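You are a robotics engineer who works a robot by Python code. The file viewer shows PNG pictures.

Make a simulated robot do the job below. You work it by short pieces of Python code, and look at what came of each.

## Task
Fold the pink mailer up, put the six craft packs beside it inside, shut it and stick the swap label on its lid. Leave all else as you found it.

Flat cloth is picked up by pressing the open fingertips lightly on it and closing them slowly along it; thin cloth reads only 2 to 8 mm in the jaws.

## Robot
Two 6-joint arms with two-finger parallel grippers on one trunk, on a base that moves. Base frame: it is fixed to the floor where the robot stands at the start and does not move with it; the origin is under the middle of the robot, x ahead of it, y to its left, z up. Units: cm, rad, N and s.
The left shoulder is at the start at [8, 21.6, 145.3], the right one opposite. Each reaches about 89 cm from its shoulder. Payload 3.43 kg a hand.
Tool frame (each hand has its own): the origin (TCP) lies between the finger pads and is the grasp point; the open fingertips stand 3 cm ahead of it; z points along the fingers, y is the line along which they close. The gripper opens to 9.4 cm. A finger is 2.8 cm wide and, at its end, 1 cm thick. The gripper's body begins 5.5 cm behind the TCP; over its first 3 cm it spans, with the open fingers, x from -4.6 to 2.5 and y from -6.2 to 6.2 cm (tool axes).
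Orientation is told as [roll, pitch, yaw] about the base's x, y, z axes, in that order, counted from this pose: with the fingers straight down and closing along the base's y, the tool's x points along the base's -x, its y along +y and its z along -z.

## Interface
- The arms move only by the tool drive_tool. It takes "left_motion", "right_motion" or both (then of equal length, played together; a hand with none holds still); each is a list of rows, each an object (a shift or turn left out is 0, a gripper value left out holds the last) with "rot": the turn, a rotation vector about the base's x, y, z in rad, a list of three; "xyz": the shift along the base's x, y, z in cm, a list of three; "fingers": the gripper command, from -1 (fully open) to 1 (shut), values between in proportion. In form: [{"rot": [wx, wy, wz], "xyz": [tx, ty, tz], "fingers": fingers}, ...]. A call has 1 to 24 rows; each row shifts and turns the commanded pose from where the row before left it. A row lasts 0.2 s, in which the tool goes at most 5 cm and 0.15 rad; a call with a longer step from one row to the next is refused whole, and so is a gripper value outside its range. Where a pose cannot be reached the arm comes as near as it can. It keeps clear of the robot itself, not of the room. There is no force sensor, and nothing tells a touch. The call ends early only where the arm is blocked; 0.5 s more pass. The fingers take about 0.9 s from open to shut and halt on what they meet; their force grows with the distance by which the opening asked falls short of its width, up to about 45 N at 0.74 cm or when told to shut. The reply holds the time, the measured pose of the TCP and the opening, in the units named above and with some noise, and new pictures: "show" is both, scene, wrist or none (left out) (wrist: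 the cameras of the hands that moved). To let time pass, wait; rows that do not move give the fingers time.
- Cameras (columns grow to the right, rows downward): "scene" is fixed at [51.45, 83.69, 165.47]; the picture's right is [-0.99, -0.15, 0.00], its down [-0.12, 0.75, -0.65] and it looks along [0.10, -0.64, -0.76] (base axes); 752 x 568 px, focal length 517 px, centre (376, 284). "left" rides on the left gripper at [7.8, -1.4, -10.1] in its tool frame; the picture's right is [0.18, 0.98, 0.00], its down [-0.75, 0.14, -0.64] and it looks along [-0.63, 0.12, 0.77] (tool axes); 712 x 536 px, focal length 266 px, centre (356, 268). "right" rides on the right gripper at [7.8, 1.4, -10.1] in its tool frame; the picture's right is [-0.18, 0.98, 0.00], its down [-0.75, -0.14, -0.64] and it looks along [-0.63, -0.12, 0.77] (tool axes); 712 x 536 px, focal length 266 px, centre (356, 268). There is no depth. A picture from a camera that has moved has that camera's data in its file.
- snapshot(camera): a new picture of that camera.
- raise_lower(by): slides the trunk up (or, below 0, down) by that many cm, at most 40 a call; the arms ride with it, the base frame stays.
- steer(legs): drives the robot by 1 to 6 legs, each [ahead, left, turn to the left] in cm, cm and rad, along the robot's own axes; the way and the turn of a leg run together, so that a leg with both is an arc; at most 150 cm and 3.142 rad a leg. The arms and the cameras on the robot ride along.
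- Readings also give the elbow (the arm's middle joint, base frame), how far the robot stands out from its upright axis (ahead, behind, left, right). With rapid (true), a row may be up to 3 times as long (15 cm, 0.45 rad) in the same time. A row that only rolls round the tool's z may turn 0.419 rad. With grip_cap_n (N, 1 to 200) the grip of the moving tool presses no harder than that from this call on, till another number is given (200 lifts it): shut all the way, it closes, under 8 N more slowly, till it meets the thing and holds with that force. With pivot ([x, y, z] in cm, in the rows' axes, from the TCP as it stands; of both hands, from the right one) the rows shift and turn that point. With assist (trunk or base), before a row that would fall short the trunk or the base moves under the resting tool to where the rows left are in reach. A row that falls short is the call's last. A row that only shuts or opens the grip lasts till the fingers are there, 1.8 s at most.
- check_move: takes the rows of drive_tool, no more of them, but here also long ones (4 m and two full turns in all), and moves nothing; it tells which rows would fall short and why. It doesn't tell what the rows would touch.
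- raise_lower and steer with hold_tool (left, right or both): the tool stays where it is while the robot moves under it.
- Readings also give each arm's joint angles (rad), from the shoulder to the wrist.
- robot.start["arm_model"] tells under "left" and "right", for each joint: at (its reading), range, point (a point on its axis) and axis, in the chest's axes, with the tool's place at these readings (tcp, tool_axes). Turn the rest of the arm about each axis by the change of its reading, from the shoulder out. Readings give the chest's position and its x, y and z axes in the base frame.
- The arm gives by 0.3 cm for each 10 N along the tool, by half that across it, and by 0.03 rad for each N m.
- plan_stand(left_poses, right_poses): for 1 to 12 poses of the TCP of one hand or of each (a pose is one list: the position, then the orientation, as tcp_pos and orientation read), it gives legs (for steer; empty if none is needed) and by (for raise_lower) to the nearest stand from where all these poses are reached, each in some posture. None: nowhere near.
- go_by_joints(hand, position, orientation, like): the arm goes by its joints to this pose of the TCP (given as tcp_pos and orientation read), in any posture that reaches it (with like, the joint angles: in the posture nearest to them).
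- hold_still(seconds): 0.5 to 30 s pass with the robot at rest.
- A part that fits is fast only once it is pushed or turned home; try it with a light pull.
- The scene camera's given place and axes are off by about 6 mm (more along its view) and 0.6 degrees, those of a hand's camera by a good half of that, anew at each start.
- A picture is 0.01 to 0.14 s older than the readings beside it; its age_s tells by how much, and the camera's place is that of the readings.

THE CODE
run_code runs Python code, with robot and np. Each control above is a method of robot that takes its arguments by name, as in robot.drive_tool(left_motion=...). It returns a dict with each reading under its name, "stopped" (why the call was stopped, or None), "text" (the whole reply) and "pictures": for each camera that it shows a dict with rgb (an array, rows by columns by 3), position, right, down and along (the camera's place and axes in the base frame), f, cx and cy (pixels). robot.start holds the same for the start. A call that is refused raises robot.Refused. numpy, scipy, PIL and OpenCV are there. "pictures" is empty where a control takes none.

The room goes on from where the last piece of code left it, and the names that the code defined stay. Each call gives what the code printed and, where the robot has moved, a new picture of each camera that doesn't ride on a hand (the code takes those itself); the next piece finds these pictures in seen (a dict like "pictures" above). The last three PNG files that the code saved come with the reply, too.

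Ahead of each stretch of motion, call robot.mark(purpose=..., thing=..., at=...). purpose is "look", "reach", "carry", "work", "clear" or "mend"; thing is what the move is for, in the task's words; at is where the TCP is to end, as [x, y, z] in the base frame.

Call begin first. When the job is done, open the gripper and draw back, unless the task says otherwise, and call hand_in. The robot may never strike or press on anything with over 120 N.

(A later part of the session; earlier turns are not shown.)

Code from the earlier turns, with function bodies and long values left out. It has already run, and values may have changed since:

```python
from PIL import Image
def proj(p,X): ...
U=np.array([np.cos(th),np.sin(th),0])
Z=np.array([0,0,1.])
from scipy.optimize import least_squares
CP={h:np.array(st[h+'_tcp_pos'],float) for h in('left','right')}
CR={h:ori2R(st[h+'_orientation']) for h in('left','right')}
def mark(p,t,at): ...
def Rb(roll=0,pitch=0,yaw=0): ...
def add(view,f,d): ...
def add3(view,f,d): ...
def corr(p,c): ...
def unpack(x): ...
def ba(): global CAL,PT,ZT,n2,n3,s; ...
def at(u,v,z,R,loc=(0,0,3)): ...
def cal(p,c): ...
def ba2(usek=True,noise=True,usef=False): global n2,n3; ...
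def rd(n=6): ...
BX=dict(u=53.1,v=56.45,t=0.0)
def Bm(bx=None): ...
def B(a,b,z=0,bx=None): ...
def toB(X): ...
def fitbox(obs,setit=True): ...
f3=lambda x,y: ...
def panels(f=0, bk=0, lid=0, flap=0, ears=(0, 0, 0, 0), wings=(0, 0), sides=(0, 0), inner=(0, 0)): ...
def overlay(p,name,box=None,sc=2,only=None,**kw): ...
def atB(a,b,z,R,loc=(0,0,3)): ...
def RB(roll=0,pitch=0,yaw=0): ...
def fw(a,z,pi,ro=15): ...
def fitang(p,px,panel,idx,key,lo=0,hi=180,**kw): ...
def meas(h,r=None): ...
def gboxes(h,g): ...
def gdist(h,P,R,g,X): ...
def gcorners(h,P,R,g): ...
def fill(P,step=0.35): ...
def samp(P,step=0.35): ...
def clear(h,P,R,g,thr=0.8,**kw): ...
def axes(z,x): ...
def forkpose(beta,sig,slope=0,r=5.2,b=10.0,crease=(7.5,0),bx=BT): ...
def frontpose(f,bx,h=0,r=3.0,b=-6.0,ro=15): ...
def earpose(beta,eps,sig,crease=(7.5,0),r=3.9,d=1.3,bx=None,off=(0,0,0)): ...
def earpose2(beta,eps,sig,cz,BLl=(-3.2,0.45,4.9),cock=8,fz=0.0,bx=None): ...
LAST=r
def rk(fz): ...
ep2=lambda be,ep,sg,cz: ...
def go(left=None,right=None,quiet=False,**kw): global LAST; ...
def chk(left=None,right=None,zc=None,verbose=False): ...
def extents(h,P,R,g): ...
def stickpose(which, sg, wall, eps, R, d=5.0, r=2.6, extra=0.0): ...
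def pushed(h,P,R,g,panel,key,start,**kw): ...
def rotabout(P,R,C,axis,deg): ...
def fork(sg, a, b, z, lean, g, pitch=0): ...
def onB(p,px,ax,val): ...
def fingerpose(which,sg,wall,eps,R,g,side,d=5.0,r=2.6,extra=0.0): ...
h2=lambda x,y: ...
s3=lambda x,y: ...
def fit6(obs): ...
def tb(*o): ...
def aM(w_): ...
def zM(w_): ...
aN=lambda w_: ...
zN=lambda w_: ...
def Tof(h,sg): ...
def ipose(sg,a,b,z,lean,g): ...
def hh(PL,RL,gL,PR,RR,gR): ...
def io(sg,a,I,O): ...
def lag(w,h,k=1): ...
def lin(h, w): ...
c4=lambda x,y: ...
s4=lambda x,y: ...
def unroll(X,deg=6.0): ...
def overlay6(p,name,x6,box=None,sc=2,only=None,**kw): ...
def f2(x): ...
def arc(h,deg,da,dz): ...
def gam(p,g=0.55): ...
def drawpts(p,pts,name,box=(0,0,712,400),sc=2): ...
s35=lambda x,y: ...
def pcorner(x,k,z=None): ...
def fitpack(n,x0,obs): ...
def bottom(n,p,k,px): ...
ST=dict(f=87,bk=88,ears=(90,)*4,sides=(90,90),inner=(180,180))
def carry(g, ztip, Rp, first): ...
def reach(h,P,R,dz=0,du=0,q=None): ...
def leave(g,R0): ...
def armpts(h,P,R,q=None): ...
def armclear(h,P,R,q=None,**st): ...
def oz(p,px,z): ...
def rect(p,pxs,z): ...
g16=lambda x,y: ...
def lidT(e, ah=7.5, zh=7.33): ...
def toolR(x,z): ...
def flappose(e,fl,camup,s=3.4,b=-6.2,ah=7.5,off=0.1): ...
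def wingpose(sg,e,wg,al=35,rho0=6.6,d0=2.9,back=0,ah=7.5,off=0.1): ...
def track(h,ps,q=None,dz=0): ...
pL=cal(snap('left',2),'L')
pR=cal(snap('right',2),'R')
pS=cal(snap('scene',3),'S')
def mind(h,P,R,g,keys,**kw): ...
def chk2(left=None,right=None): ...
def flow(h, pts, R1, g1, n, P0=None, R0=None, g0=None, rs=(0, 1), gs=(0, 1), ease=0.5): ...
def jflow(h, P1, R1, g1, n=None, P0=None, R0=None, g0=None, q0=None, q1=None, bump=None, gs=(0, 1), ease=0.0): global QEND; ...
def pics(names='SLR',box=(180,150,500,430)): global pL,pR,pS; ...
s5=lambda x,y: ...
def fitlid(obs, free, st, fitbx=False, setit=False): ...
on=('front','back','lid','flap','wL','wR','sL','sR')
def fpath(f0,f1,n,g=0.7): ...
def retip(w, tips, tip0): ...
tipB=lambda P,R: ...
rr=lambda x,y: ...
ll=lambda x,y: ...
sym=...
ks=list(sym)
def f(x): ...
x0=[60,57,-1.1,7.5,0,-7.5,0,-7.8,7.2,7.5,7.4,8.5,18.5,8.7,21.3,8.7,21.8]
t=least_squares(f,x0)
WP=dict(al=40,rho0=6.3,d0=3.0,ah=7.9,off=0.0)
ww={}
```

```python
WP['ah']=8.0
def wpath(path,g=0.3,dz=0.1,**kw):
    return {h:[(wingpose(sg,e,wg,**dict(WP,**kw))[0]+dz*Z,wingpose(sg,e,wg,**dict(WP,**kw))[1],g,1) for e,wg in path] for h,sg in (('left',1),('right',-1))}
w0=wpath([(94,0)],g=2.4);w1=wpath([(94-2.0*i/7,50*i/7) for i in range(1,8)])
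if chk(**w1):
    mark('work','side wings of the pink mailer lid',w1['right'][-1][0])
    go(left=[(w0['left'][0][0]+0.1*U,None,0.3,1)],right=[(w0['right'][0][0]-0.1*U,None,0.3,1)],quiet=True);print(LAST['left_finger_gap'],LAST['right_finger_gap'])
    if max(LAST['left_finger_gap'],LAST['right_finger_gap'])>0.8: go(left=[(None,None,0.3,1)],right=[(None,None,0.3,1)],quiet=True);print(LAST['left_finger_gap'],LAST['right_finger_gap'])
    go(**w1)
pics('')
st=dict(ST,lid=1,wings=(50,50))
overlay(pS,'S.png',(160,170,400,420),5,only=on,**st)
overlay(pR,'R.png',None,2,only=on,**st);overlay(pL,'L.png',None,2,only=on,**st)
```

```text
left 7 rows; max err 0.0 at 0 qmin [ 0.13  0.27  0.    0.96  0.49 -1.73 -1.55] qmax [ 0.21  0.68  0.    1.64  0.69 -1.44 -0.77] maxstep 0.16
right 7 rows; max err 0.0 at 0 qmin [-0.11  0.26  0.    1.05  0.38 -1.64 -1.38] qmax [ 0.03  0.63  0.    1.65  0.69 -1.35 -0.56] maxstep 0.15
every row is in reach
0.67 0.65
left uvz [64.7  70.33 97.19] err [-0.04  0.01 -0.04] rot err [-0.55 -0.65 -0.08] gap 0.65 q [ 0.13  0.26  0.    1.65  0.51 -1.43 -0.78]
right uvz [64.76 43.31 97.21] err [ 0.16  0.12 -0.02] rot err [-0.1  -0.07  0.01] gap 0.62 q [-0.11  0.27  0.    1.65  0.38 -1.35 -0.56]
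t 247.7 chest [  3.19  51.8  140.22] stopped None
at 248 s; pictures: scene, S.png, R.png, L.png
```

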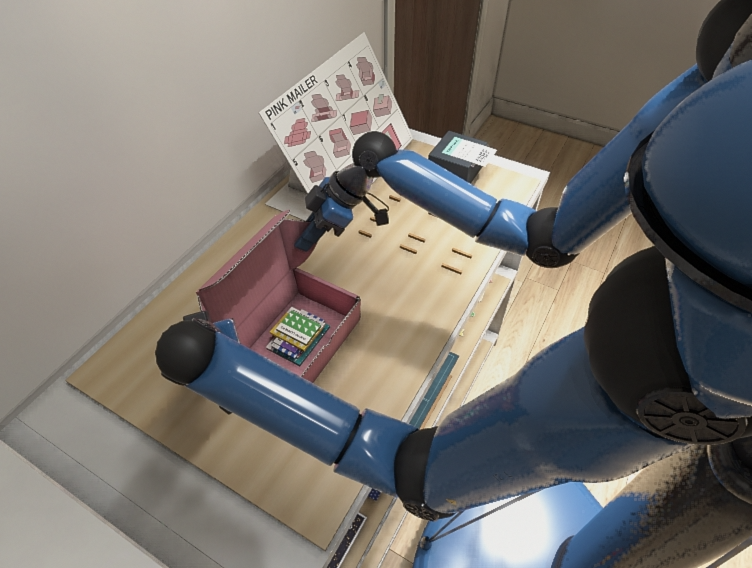

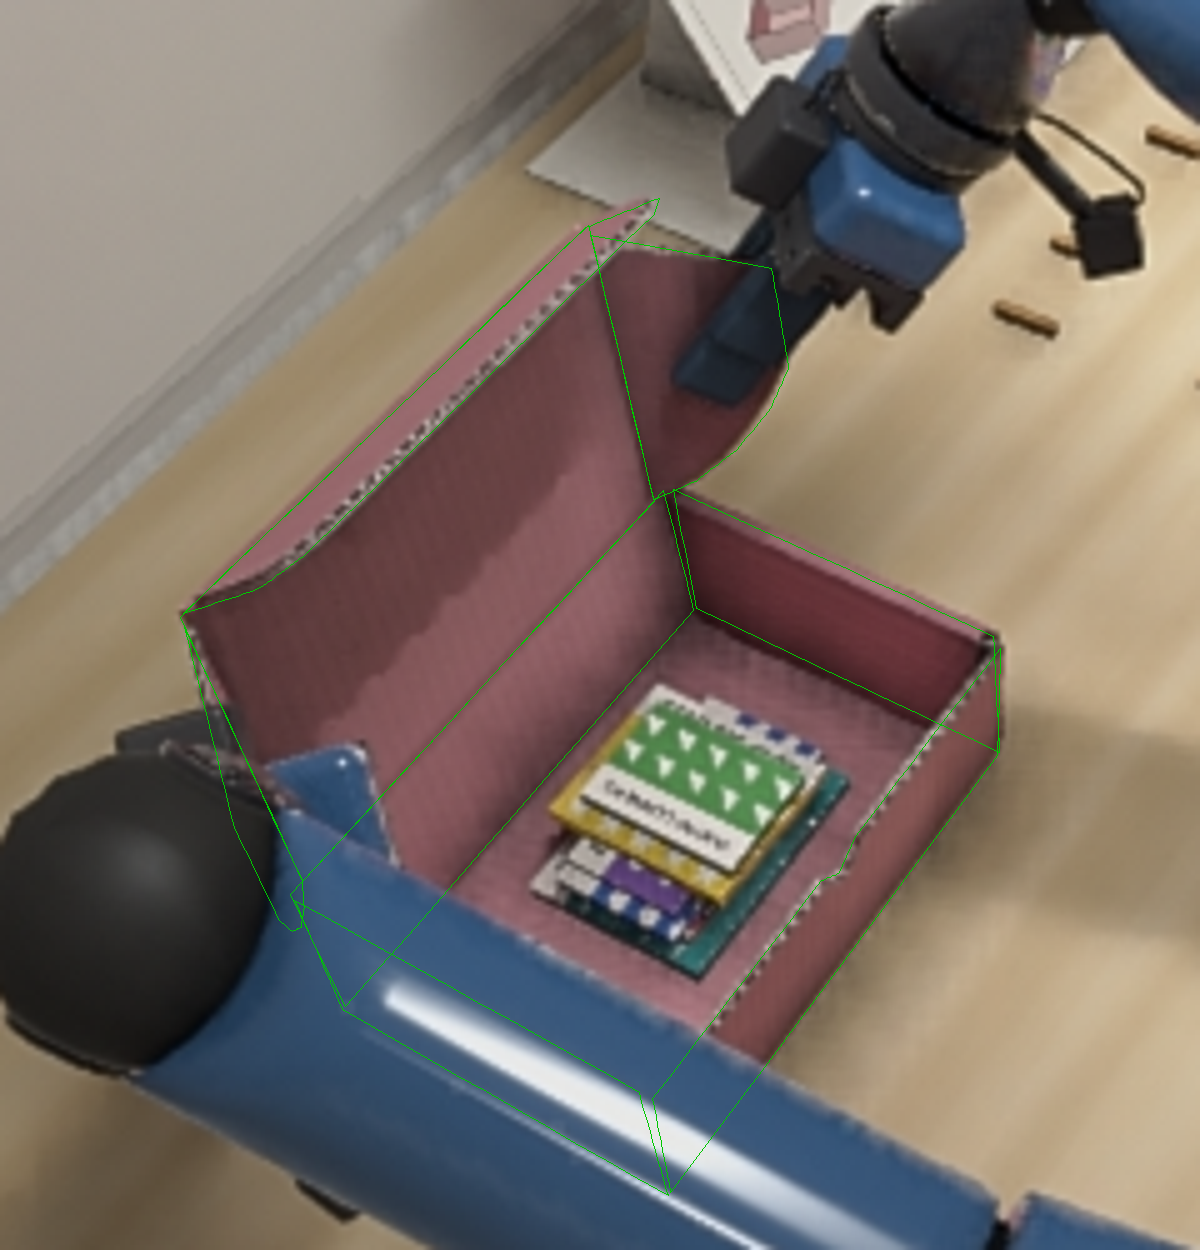

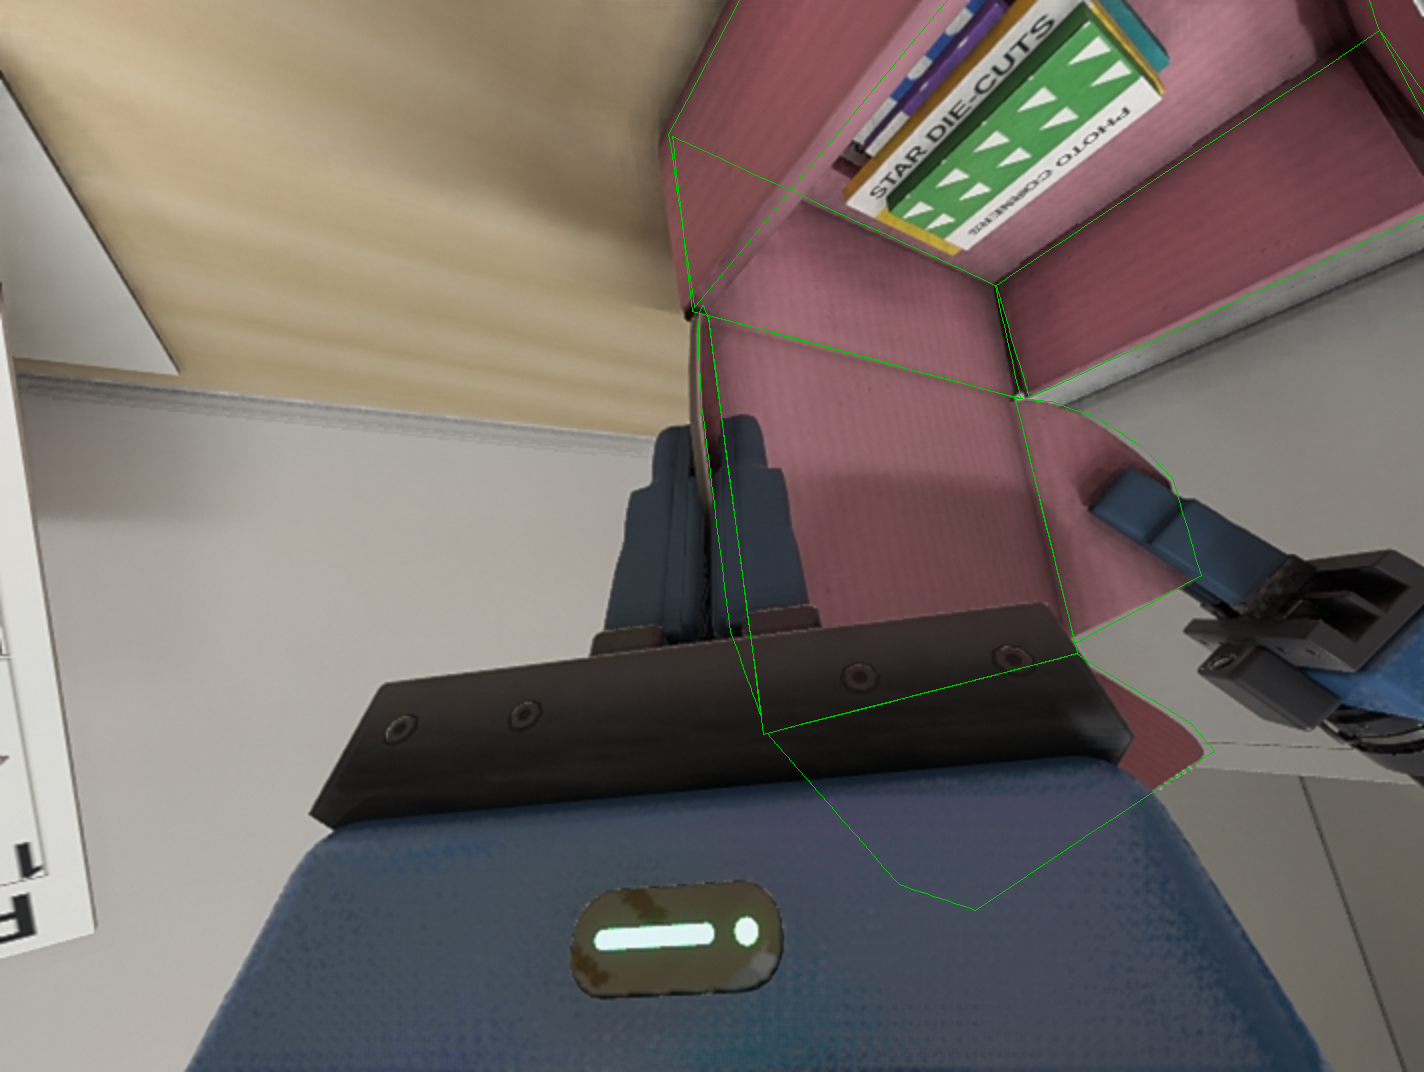

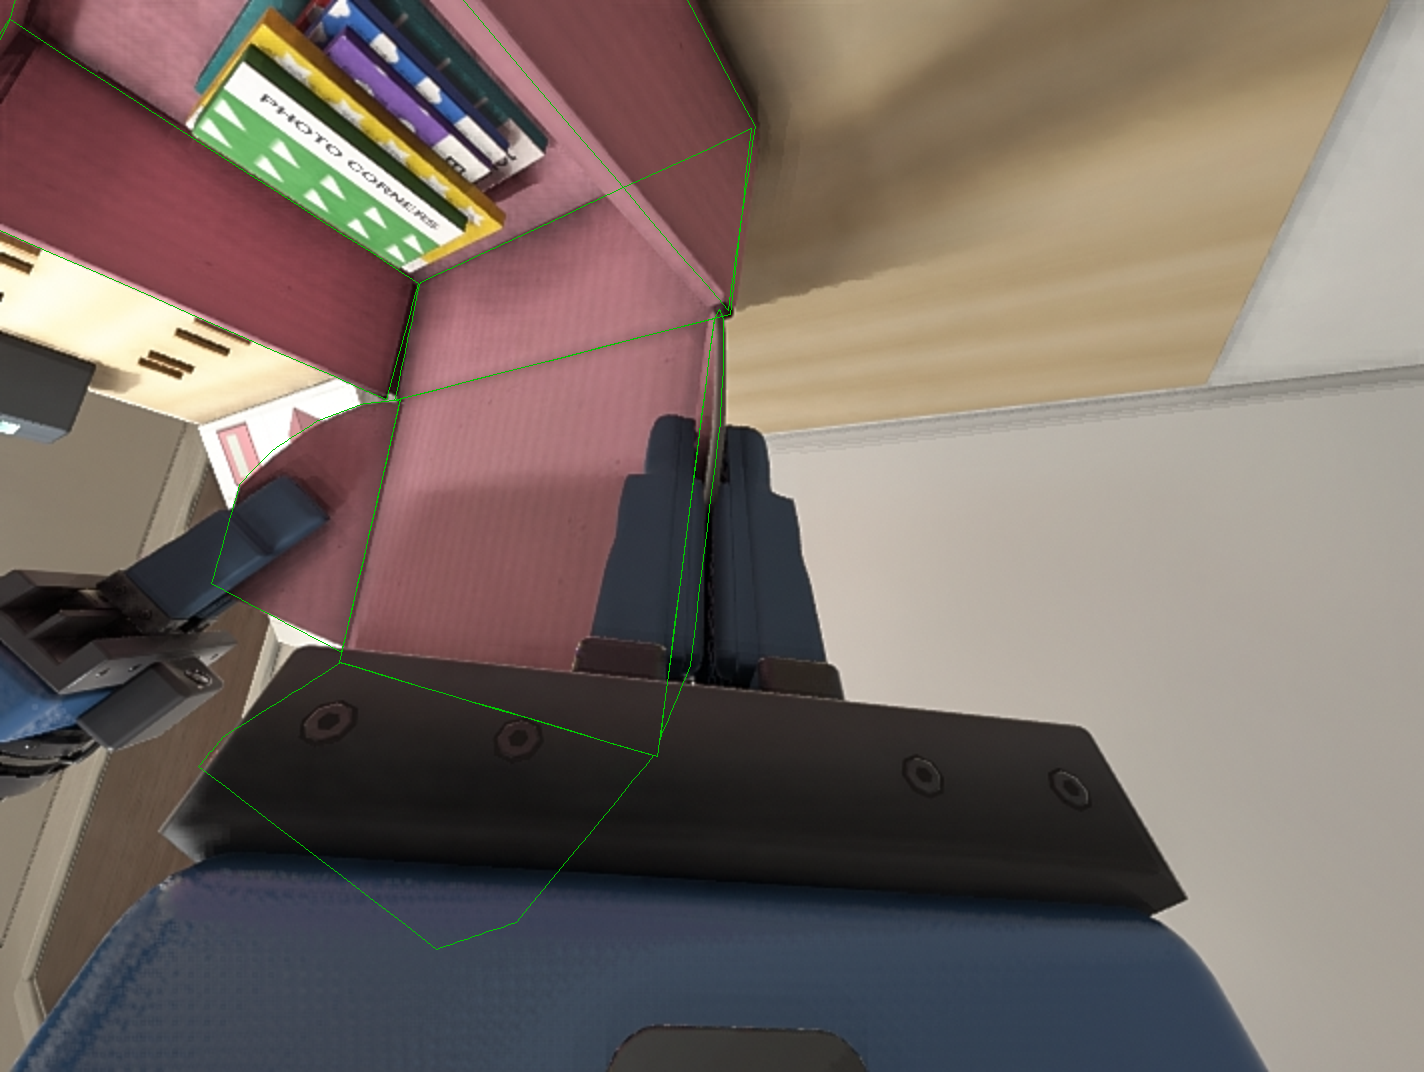

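```python
path=[(92-3.0*i/7,50+47*i/7) for i in range(1,8)]
w2=wpath(path)
for (e,wg),l,r in zip(path,w2['left'],w2['right']):
    st=dict(ST,lid=93-e,wings=(wg,wg));print(round(e,1),round(wg),mind('left',l[0],l[1],0.66,('flap',),**st),hh(l[0],l[1],0.66,r[0],r[1],0.66))
if chk(**w2):
    mark('work','side wings of the pink mailer lid',w2['right'][-1][0])
    go(**w2)
pics('')
st=dict(ST,lid=4,wings=(97,97))
overlay(pS,'S.png',(160,170,400,420),5,only=on,**st)
Image.fromarray(pR['rgb']).resize((1424,1072),Image.BICUBIC).save('R.png');Image.fromarray(pL['rgb']).resize((1424,1072),Image.BICUBIC).save('L.png')
```

```text
91.6 57 (2.23, 'flap', 'bbox') 19.2
91.1 63 (1.92, 'flap', 'bbox') 17.2
90.7 70 (1.71, 'flap', 'bbox') 15.3
90.3 77 (1.56, 'flap', 'bbox') 13.5
89.9 84 (1.36, 'flap', 'bbox') 11.8
89.4 90 (1.15, 'flap', 'bbox') 10.1
89.0 97 (0.93, 'flap', 'bbox') 6.7
left 7 rows; max err 0.0 at 5 qmin [-0.21  0.12  0.    1.7  -0.22 -1.39 -0.63] qmax [ 0.09  0.22  0.    1.82  0.42 -1.24  0.33] maxstep 0.17
right 7 rows; max err 0.0 at 4 qmin [-0.45  0.18  0.    1.68 -0.38 -1.31 -0.41] qmax [-0.15  0.23  0.    1.74  0.28 -1.24  0.56] maxstep 0.17
every row is in reach
left uvz [63.14 66.44 97.05] err [-0.02 -0.12  0.03] rot err [ 0.11 -1.   -0.42] gap 0.65 q [-0.21  0.12  0.    1.81 -0.23 -1.23  0.33]
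right uvz [63.17 46.96 97.02] err [ 0.11 -0.01 -0.  ] rot err [ 0.06 -0.27  0.24] gap 0.62 q [-0.45  0.22  0.    1.68 -0.38 -1.28  0.56]
t 249.5 chest [  3.19  51.78 140.22] stopped None
at 249 s; pictures: scene, S.png, R.png, L.png
```

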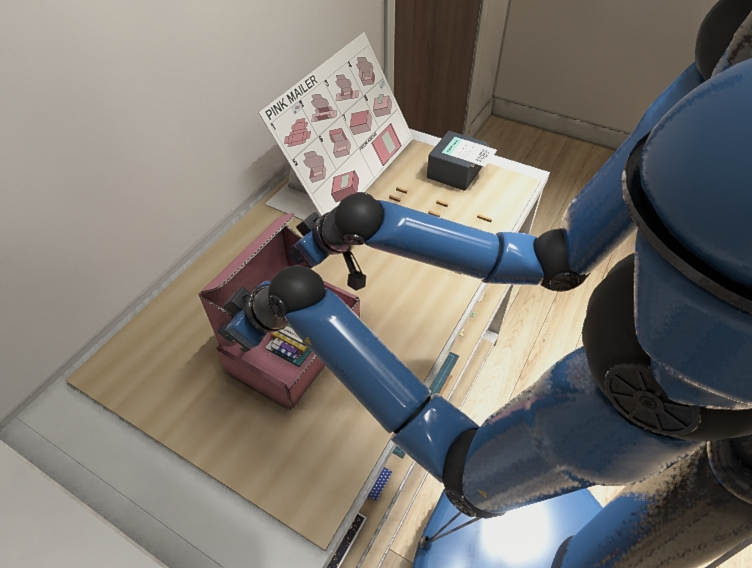

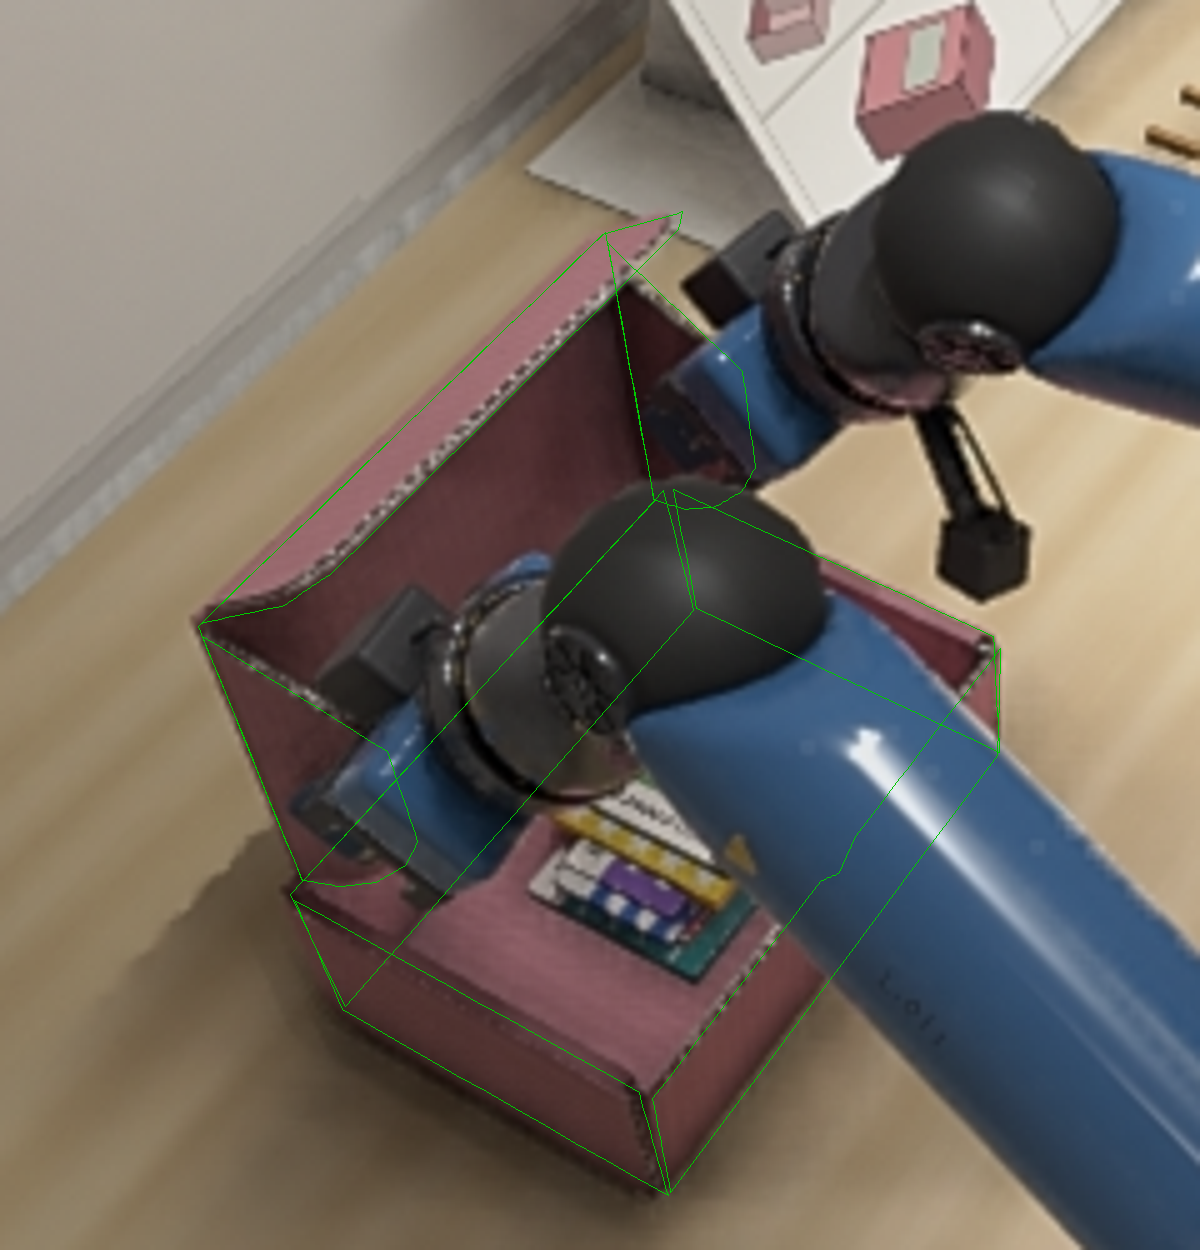

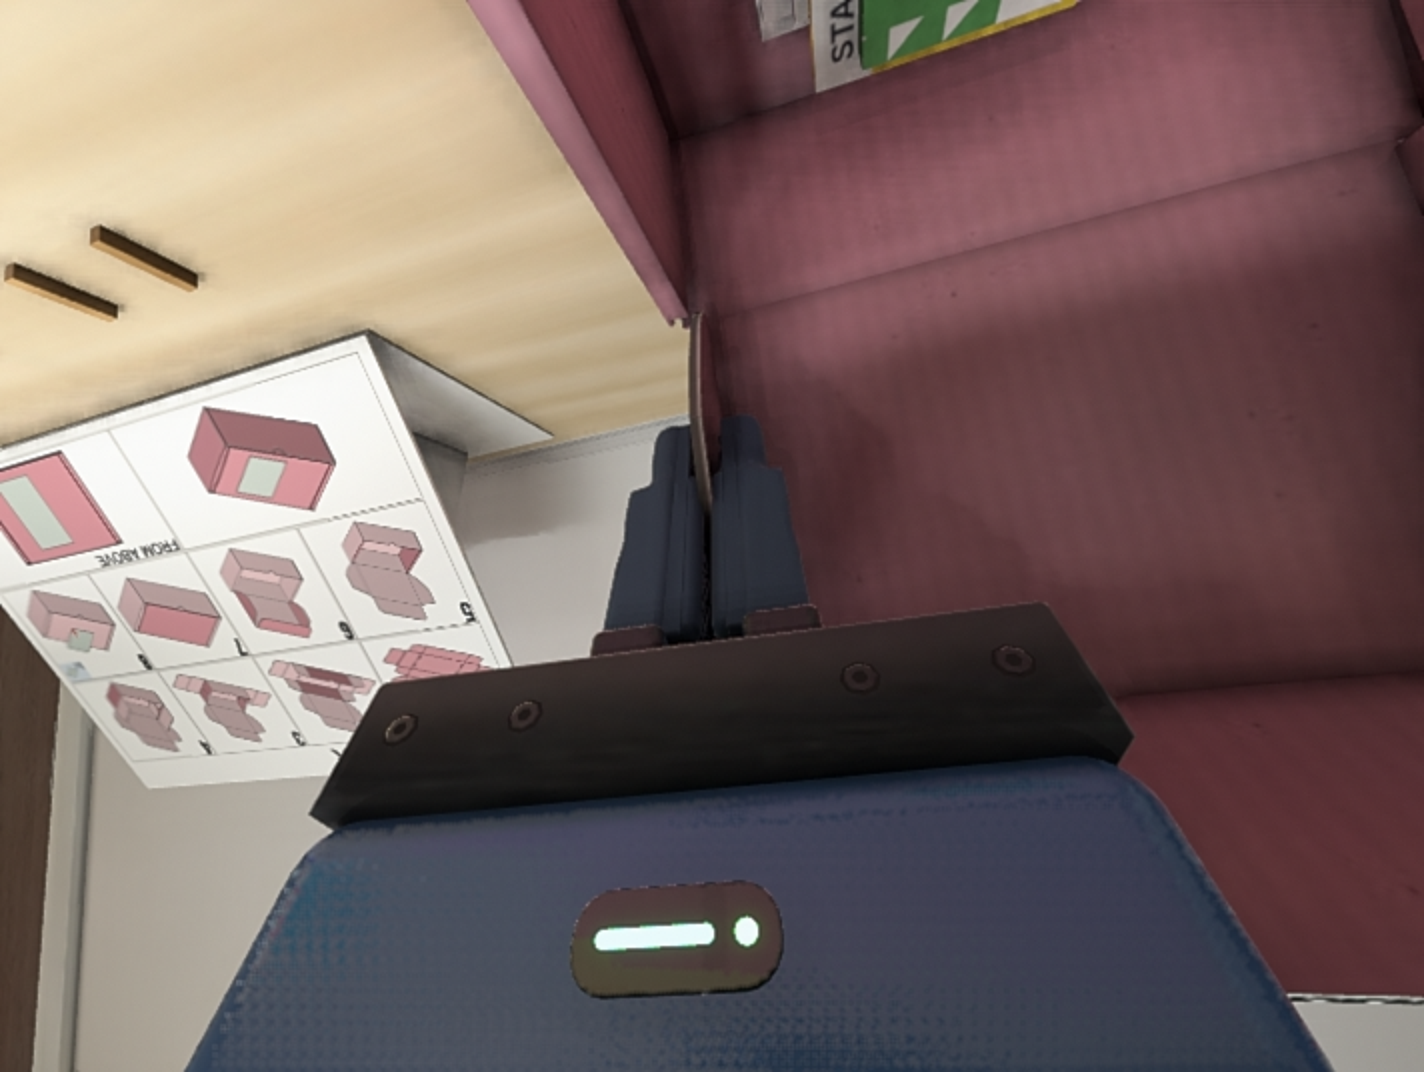

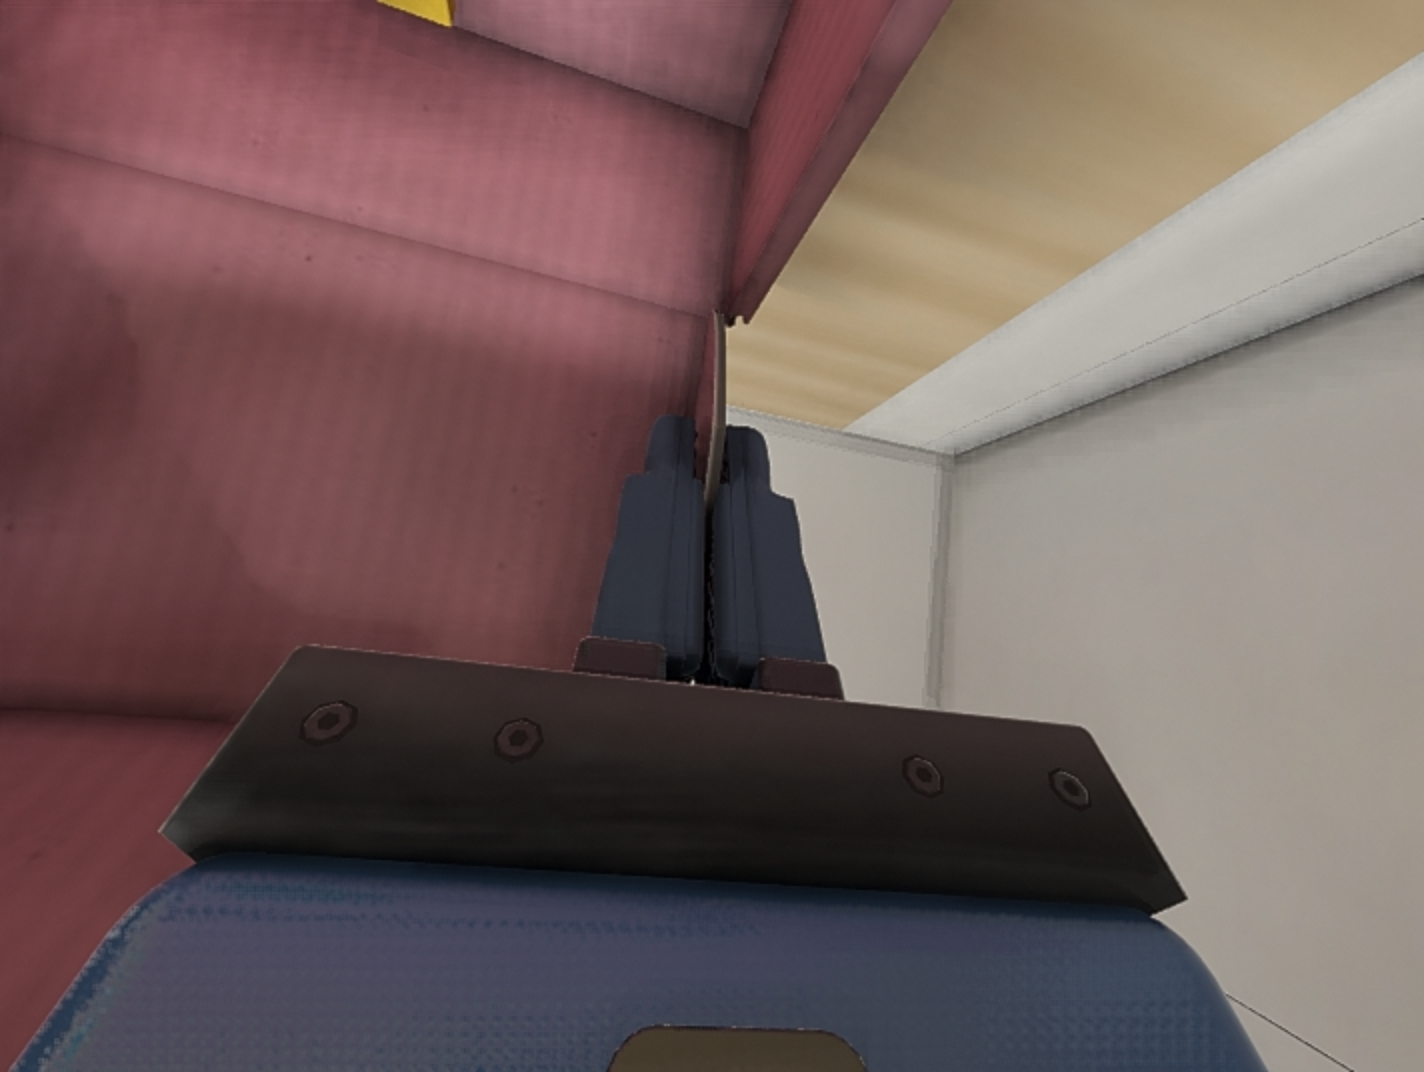

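```python
for e in (70,60,54,52,50,48):
    for h,sg in (('left',1),('right',-1)):
        P,R=wingpose(sg,e,96,**dict(WP,ah=7.8));P=P+0.1*Z;st=dict(ST,bk=88,lid=92-e,wings=(96,96))
        print(e,h,[c for c in clear(h,P,R,0.66,1.6,**st) if not c.startswith('w')],'| open',[c for c in clear(h,P,R,2.6,1.2,**st) if not c.startswith('w')],extents(h,P,R,0.66))
    pn=panels(**st);print('   wing',pn['wL'].round(2)[:5].tolist(),'flap',pn['flap'][[0,2]].round(1).tolist())
```

```text
70 left ['flap-bbox 1.0'] | open ['flap-bbox 1.0'] low 9.6 cam9, vmax 71.8 body6
70 right ['flap-bbox 1.0'] | open ['flap-bbox 1.0'] low 9.6 cam9, vmax 53.2 body6
   wing [[7.73, 10.4, 7.39], [5.81, 10.21, 7.44], [3.65, 10.02, 8.14], [1.47, 9.86, 9.48], [-0.11, 9.76, 11.06]] flap [[2.8, -10.2, 20.9], [-3.3, -8.6, 22.9]]
60 left ['flap-bbox 1.0'] | open ['flap-bbox 1.0'] low 5.9 cam9, vmax 71.8 body6
60 right ['flap-bbox 1.0'] | open ['flap-bbox 1.0'] low 5.9 cam9, vmax 53.2 body6
   wing [[7.72, 10.4, 7.39], [5.82, 10.21, 7.1], [3.57, 10.02, 7.41], [1.19, 9.86, 8.35], [-0.64, 9.76, 9.64]] flap [[0.5, -10.2, 19.9], [-5.8, -8.6, 20.7]]
54 left ['flap-bbox 1.0'] | open ['flap-bbox 1.0'] low 3.8 cam9, vmax 71.8 body6
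54 right ['flap-bbox 1.0'] | open ['flap-bbox 1.0'] low 3.8 cam9, vmax 53.2 body6
   wing [[7.71, 10.4, 7.38], [5.85, 10.21, 6.9], [3.58, 10.02, 6.98], [1.12, 9.86, 7.66], [-0.84, 9.76, 8.75]] flap [[-0.7, -10.2, 19.0], [-7.1, -8.6, 19.3]]
52 left ['flap-bbox 1.0'] | open ['flap-bbox 1.0'] low 3.1 cam9, vmax 71.8 body6
52 right ['flap-bbox 1.0'] | open ['flap-bbox 1.0'] low 3.1 cam9, vmax 53.2 body6
   wing [[7.71, 10.4, 7.38], [5.87, 10.21, 6.83], [3.6, 10.02, 6.83], [1.11, 9.86, 7.43], [-0.88, 9.76, 8.45]] flap [[-1.2, -10.2, 18.7], [-7.6, -8.6, 18.7]]
50 left ['flap-bbox 1.0', 'sL-f+1 1.4', 'iL-f+1 1.6'] | open ['flap-bbox 1.0'] low 2.4 cam9, vmax 71.8 body6
50 right ['flap-bbox 1.0', 'sR-f-1 1.4', 'iR-f-1 1.6'] | open ['flap-bbox 1.0'] low 2.4 cam9, vmax 53.2 body6
   wing [[7.71, 10.4, 7.38], [5.89, 10.21, 6.76], [3.62, 10.02, 6.69], [1.11, 9.86, 7.2], [-0.91, 9.76, 8.14]] flap [[-1.5, -10.2, 18.4], [-7.9, -8.6, 18.2]]
48 left ['front-body 1.6', 'flap-bbox 1.0', 'sL-f+1 1.2', 'sL-body 1.3', 'iL-f+1 1.3', 'iL-body 1.4'] | open ['flap-bbox 1.0'] low 1.7 cam9, vmax 71.8 body6
48 right ['front-body 1.6', 'flap-bbox 1.0', 'sR-f-1 1.2', 'sR-body 1.3', 'iR-f-1 1.3', 'iR-body 1.4'] | open ['flap-bbox 1.0'] low 1.7 cam9, vmax 53.2 body6
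   wing [[7.71, 10.4, 7.38], [5.91, 10.21, 6.7], [3.64, 10.02, 6.54], [1.12, 9.86, 6.96], [-0.94, 9.76, 7.84]] flap [[-1.9, -10.2, 18.1], [-8.3, -8.6, 17.6]]
at 249 s; pictures: none, as the robot has not moved
```

```python
def wpath2(path,g=0.3,dz=0.1):
    out={'left':[],'right':[]}
    for e,wg,ah in path:
        for h,sg in (('left',1),('right',-1)):
            P,R=wingpose(sg,e,wg,**dict(WP,ah=ah));out[h].append((P+dz*Z,R,g,1))
    return out
w3=wpath2([(89-27*i/5,97,8.0-0.2*i/5) for i in range(1,6)])
if chk(**w3):
    mark('work','lid of the pink mailer',w3['right'][-1][0])
    go(**w3)
pics('')
st=dict(ST,bk=88,lid=30,wings=(97,97))
overlay(pS,'S.png',(160,170,400,420),5,only=on,**st)
overlay(pR,'R.png',None,2,only=('back','sR','sL'),**st);overlay(pL,'L.png',None,2,only=('back','sR','sL'),**st)
```

```text
left 5 rows; max err 0.0 at 4 qmin [-0.27 -0.14  0.    1.75 -0.66 -1.12  0.37] qmax [-0.22  0.06  0.    1.83 -0.26 -0.55  0.78] maxstep 0.17
right 5 rows; max err 0.0 at 4 qmin [-0.56 -0.02  0.    1.63 -0.94 -1.18  0.62] qmax [-0.47  0.16  0.    1.71 -0.44 -0.76  1.12] maxstep 0.18
every row is in reach
left uvz [59.49 66.41 93.83] err [-0.15 -0.17  0.02] rot err [ 0.38 -0.81 -0.32] gap 0.65 q [-0.28 -0.14  0.    1.75 -0.69 -0.54  0.8 ]
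right uvz [59.72 46.89 93.98] err [ 0.18 -0.1   0.17] rot err [-0.1   0.01  0.11] gap 0.62 q [-0.56 -0.02  0.    1.64 -0.93 -0.76  1.11]
t 251.0 chest [  3.22  51.86 140.31] stopped None
at 251 s; pictures: scene, S.png, R.png, L.png
```

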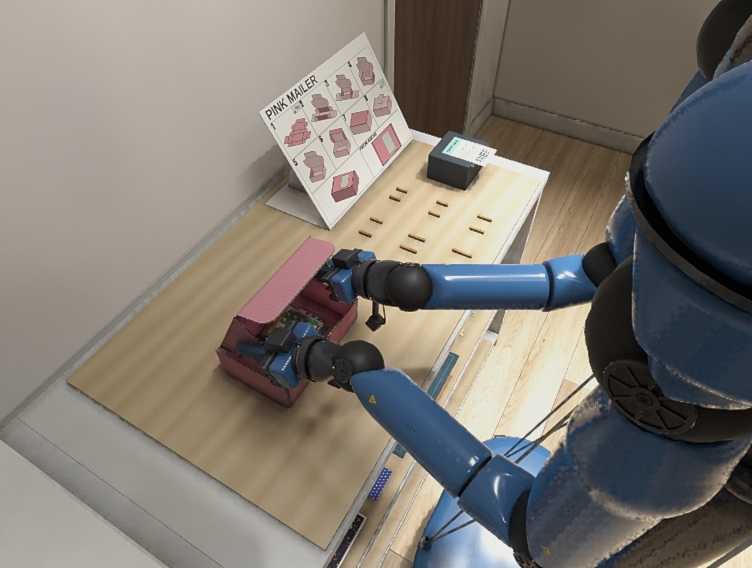

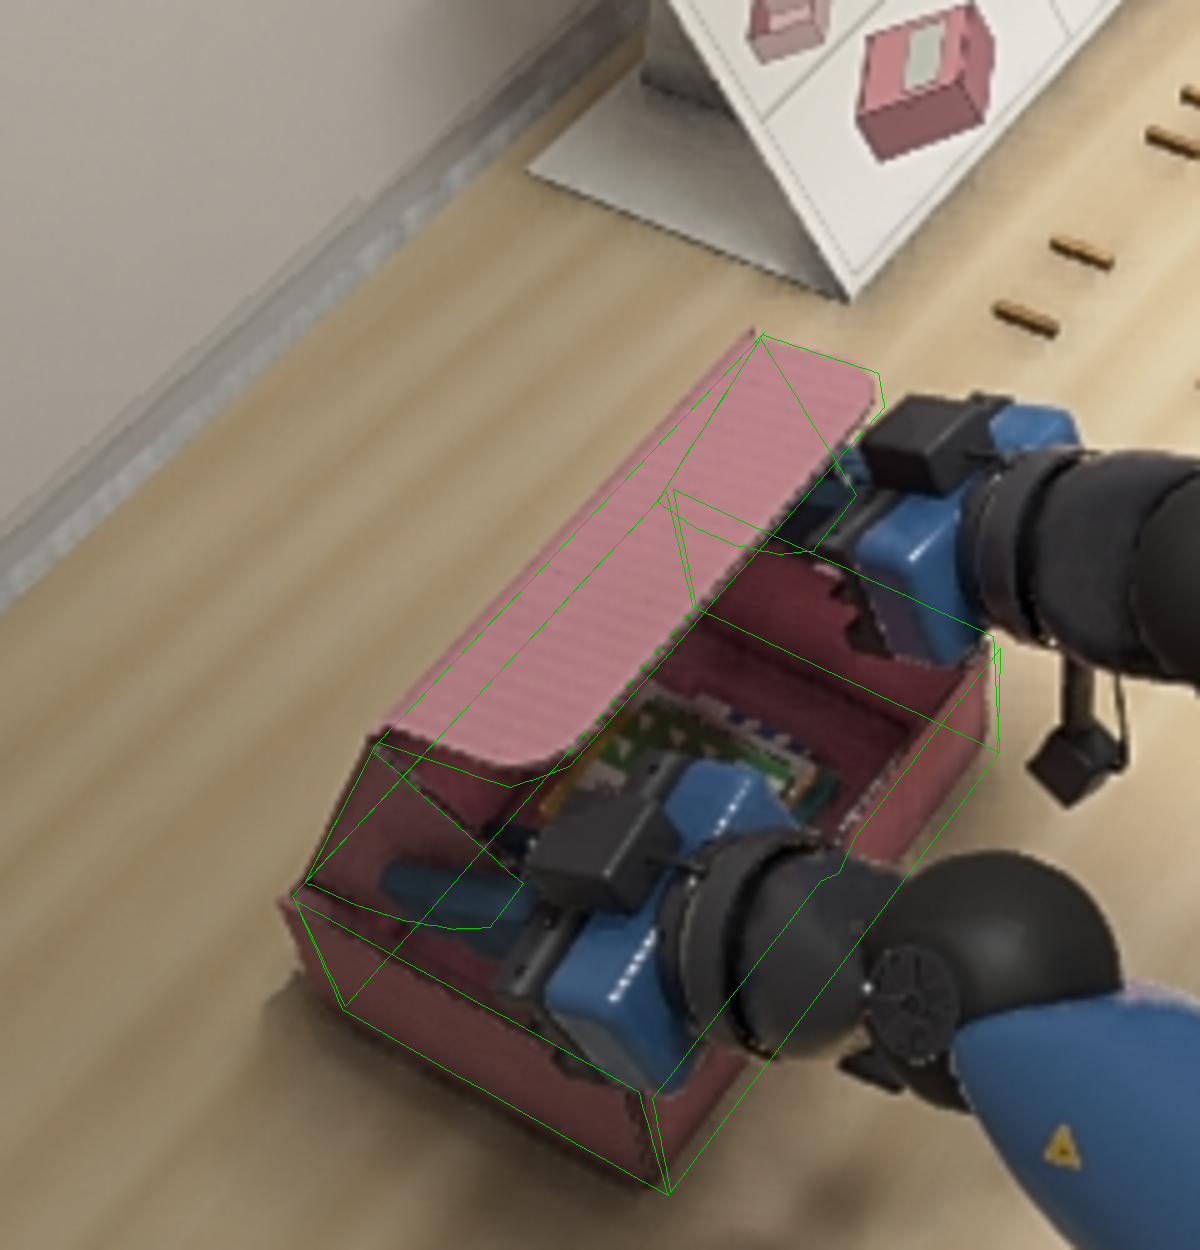

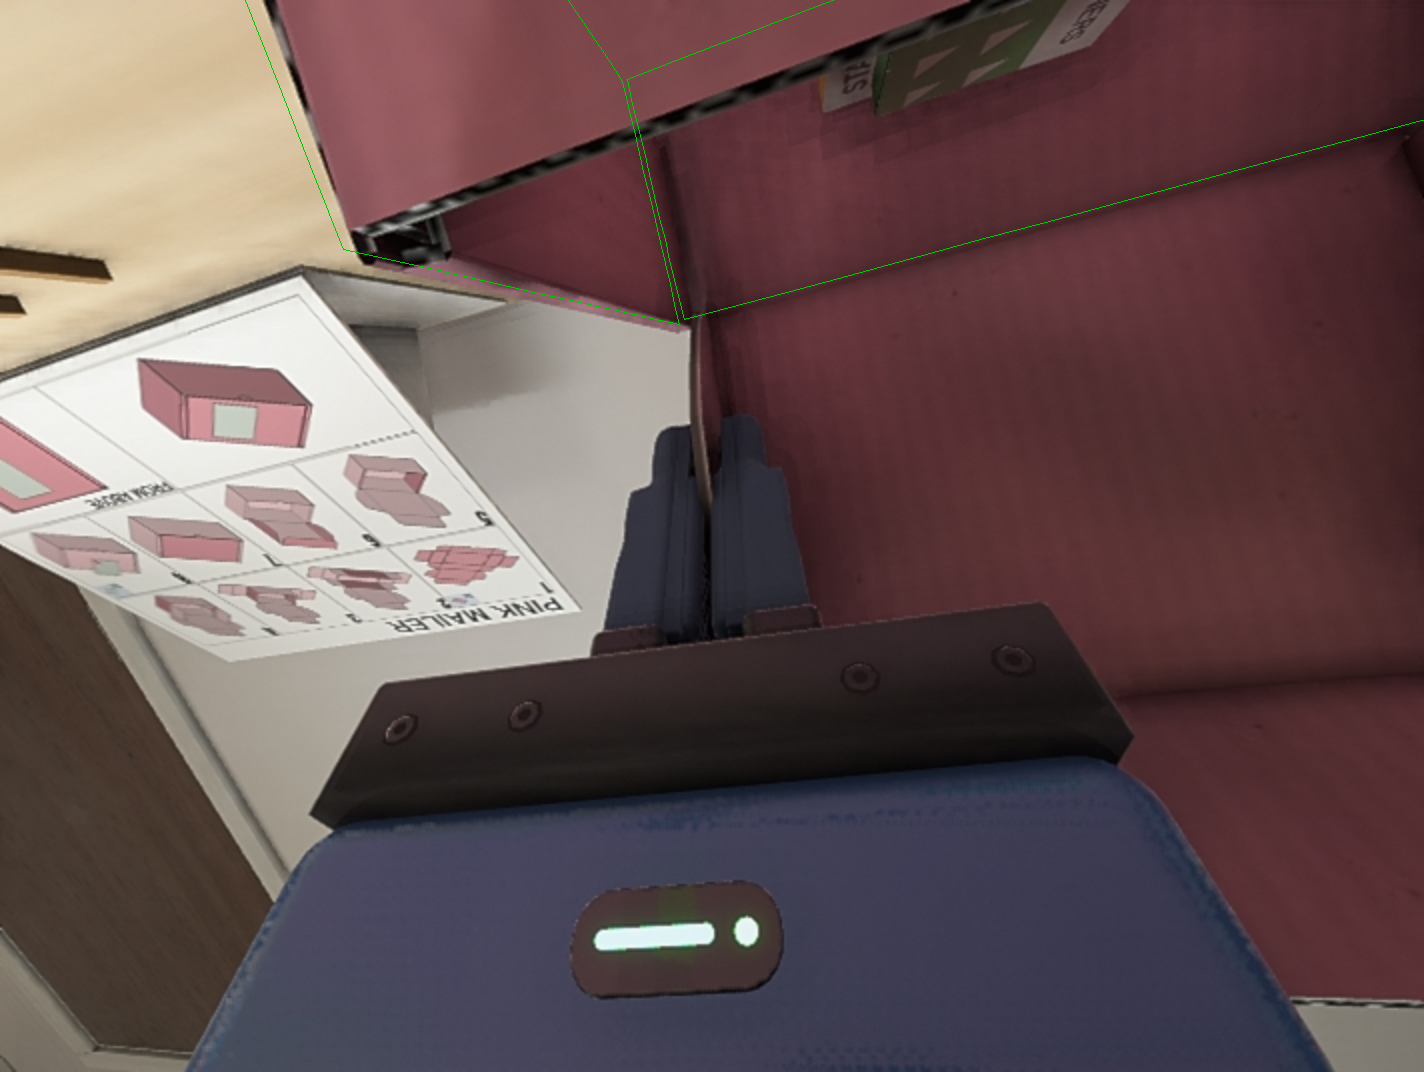

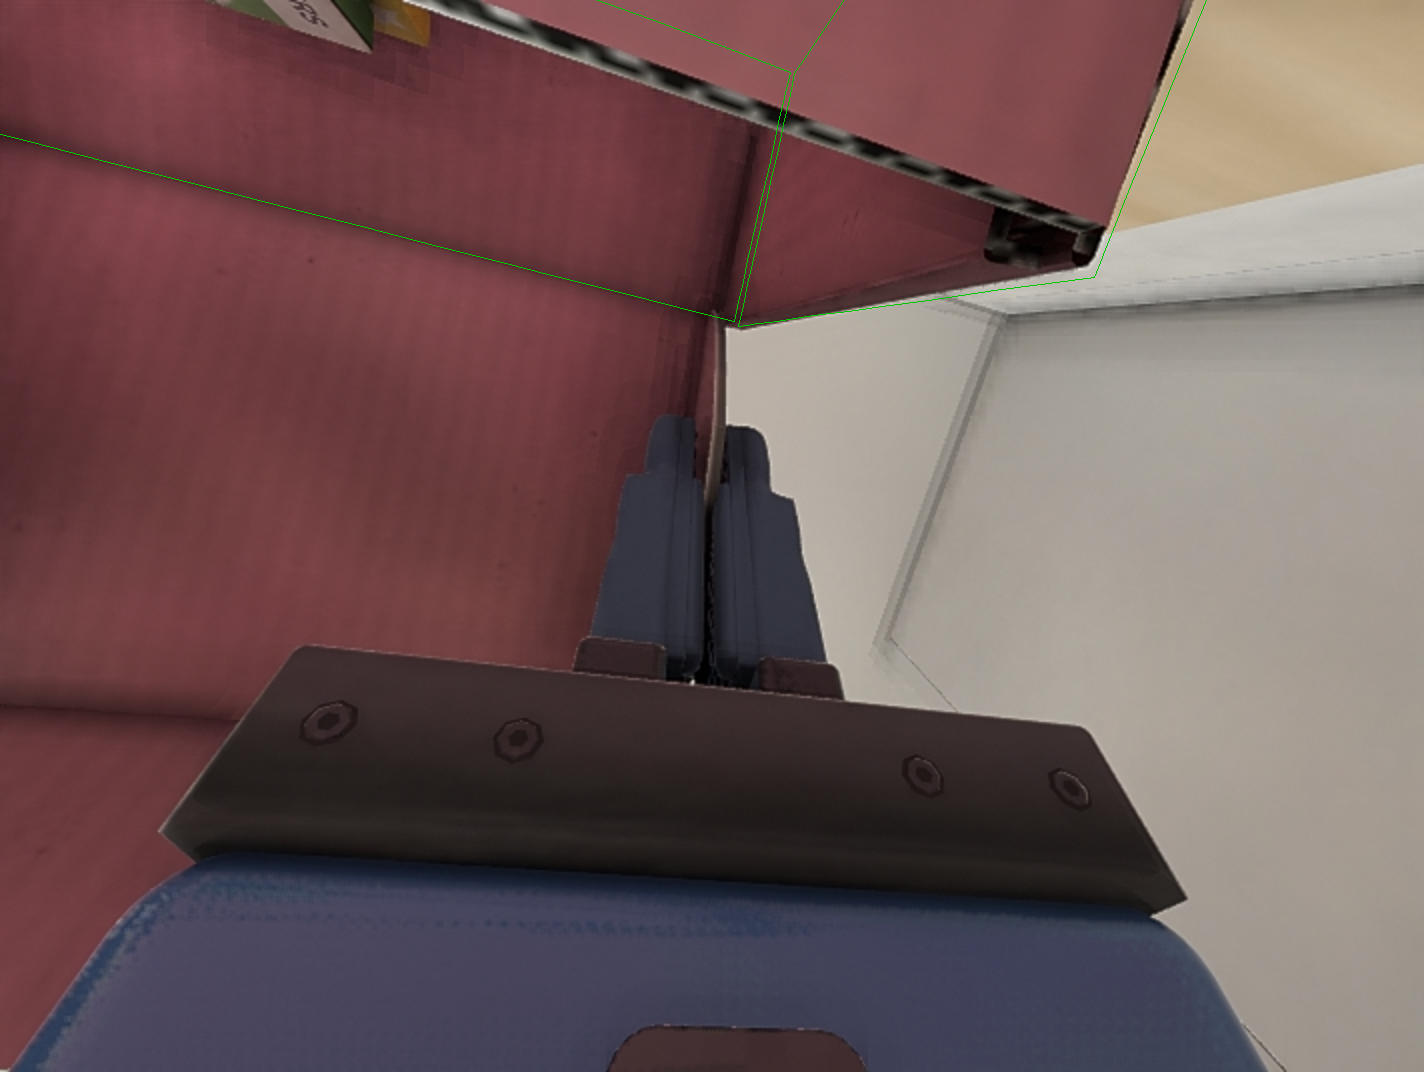

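```python
w4=wpath2([(58,97,7.8),(54,95.5,7.8),(50,94,7.8)])
if chk(**w4):
    mark('work','lid of the pink mailer',w4['right'][-1][0])
    go(**w4)
pics('')
Image.fromarray(pS['rgb']).crop((160,190,400,440)).resize((1200,1250),Image.BICUBIC).save('S.png')
Image.fromarray(gam(pR['rgb'],0.7) if False else pR['rgb']).resize((1424,1072),Image.BICUBIC).save('R.png');Image.fromarray(pL['rgb']).resize((1424,1072),Image.BICUBIC).save('L.png')
```

```text
left 3 rows; max err 0.0 at 0 qmin [-0.28 -0.17  0.    1.59 -1.47 -0.46  0.98] qmax [-0.26 -0.15  0.    1.7  -0.85 -0.3   1.57] maxstep 0.38
right 3 rows; max err 0.0 at 2 qmin [-0.58 -0.06  0.    1.48 -1.48 -0.71  1.29] qmax [-0.57 -0.04  0.    1.59 -1.1  -0.61  1.63] maxstep 0.2
every row is in reach
left uvz [58.65 66.65 91.78] err [-0.06 -0.2  -0.16] rot err [ 0.6  -0.93 -0.48] gap 0.65 q [-0.26 -0.17  0.    1.58 -1.56 -0.29  1.64]
right uvz [58.88 46.89 91.97] err [0.27 0.16 0.03] rot err [-0.01  0.09  0.14] gap 0.62 q [-0.57 -0.06  0.    1.48 -1.47 -0.61  1.61]
t 251.9 chest [  3.37  51.84 140.26] stopped None
at 252 s; pictures: scene, S.png, R.png, L.png
```

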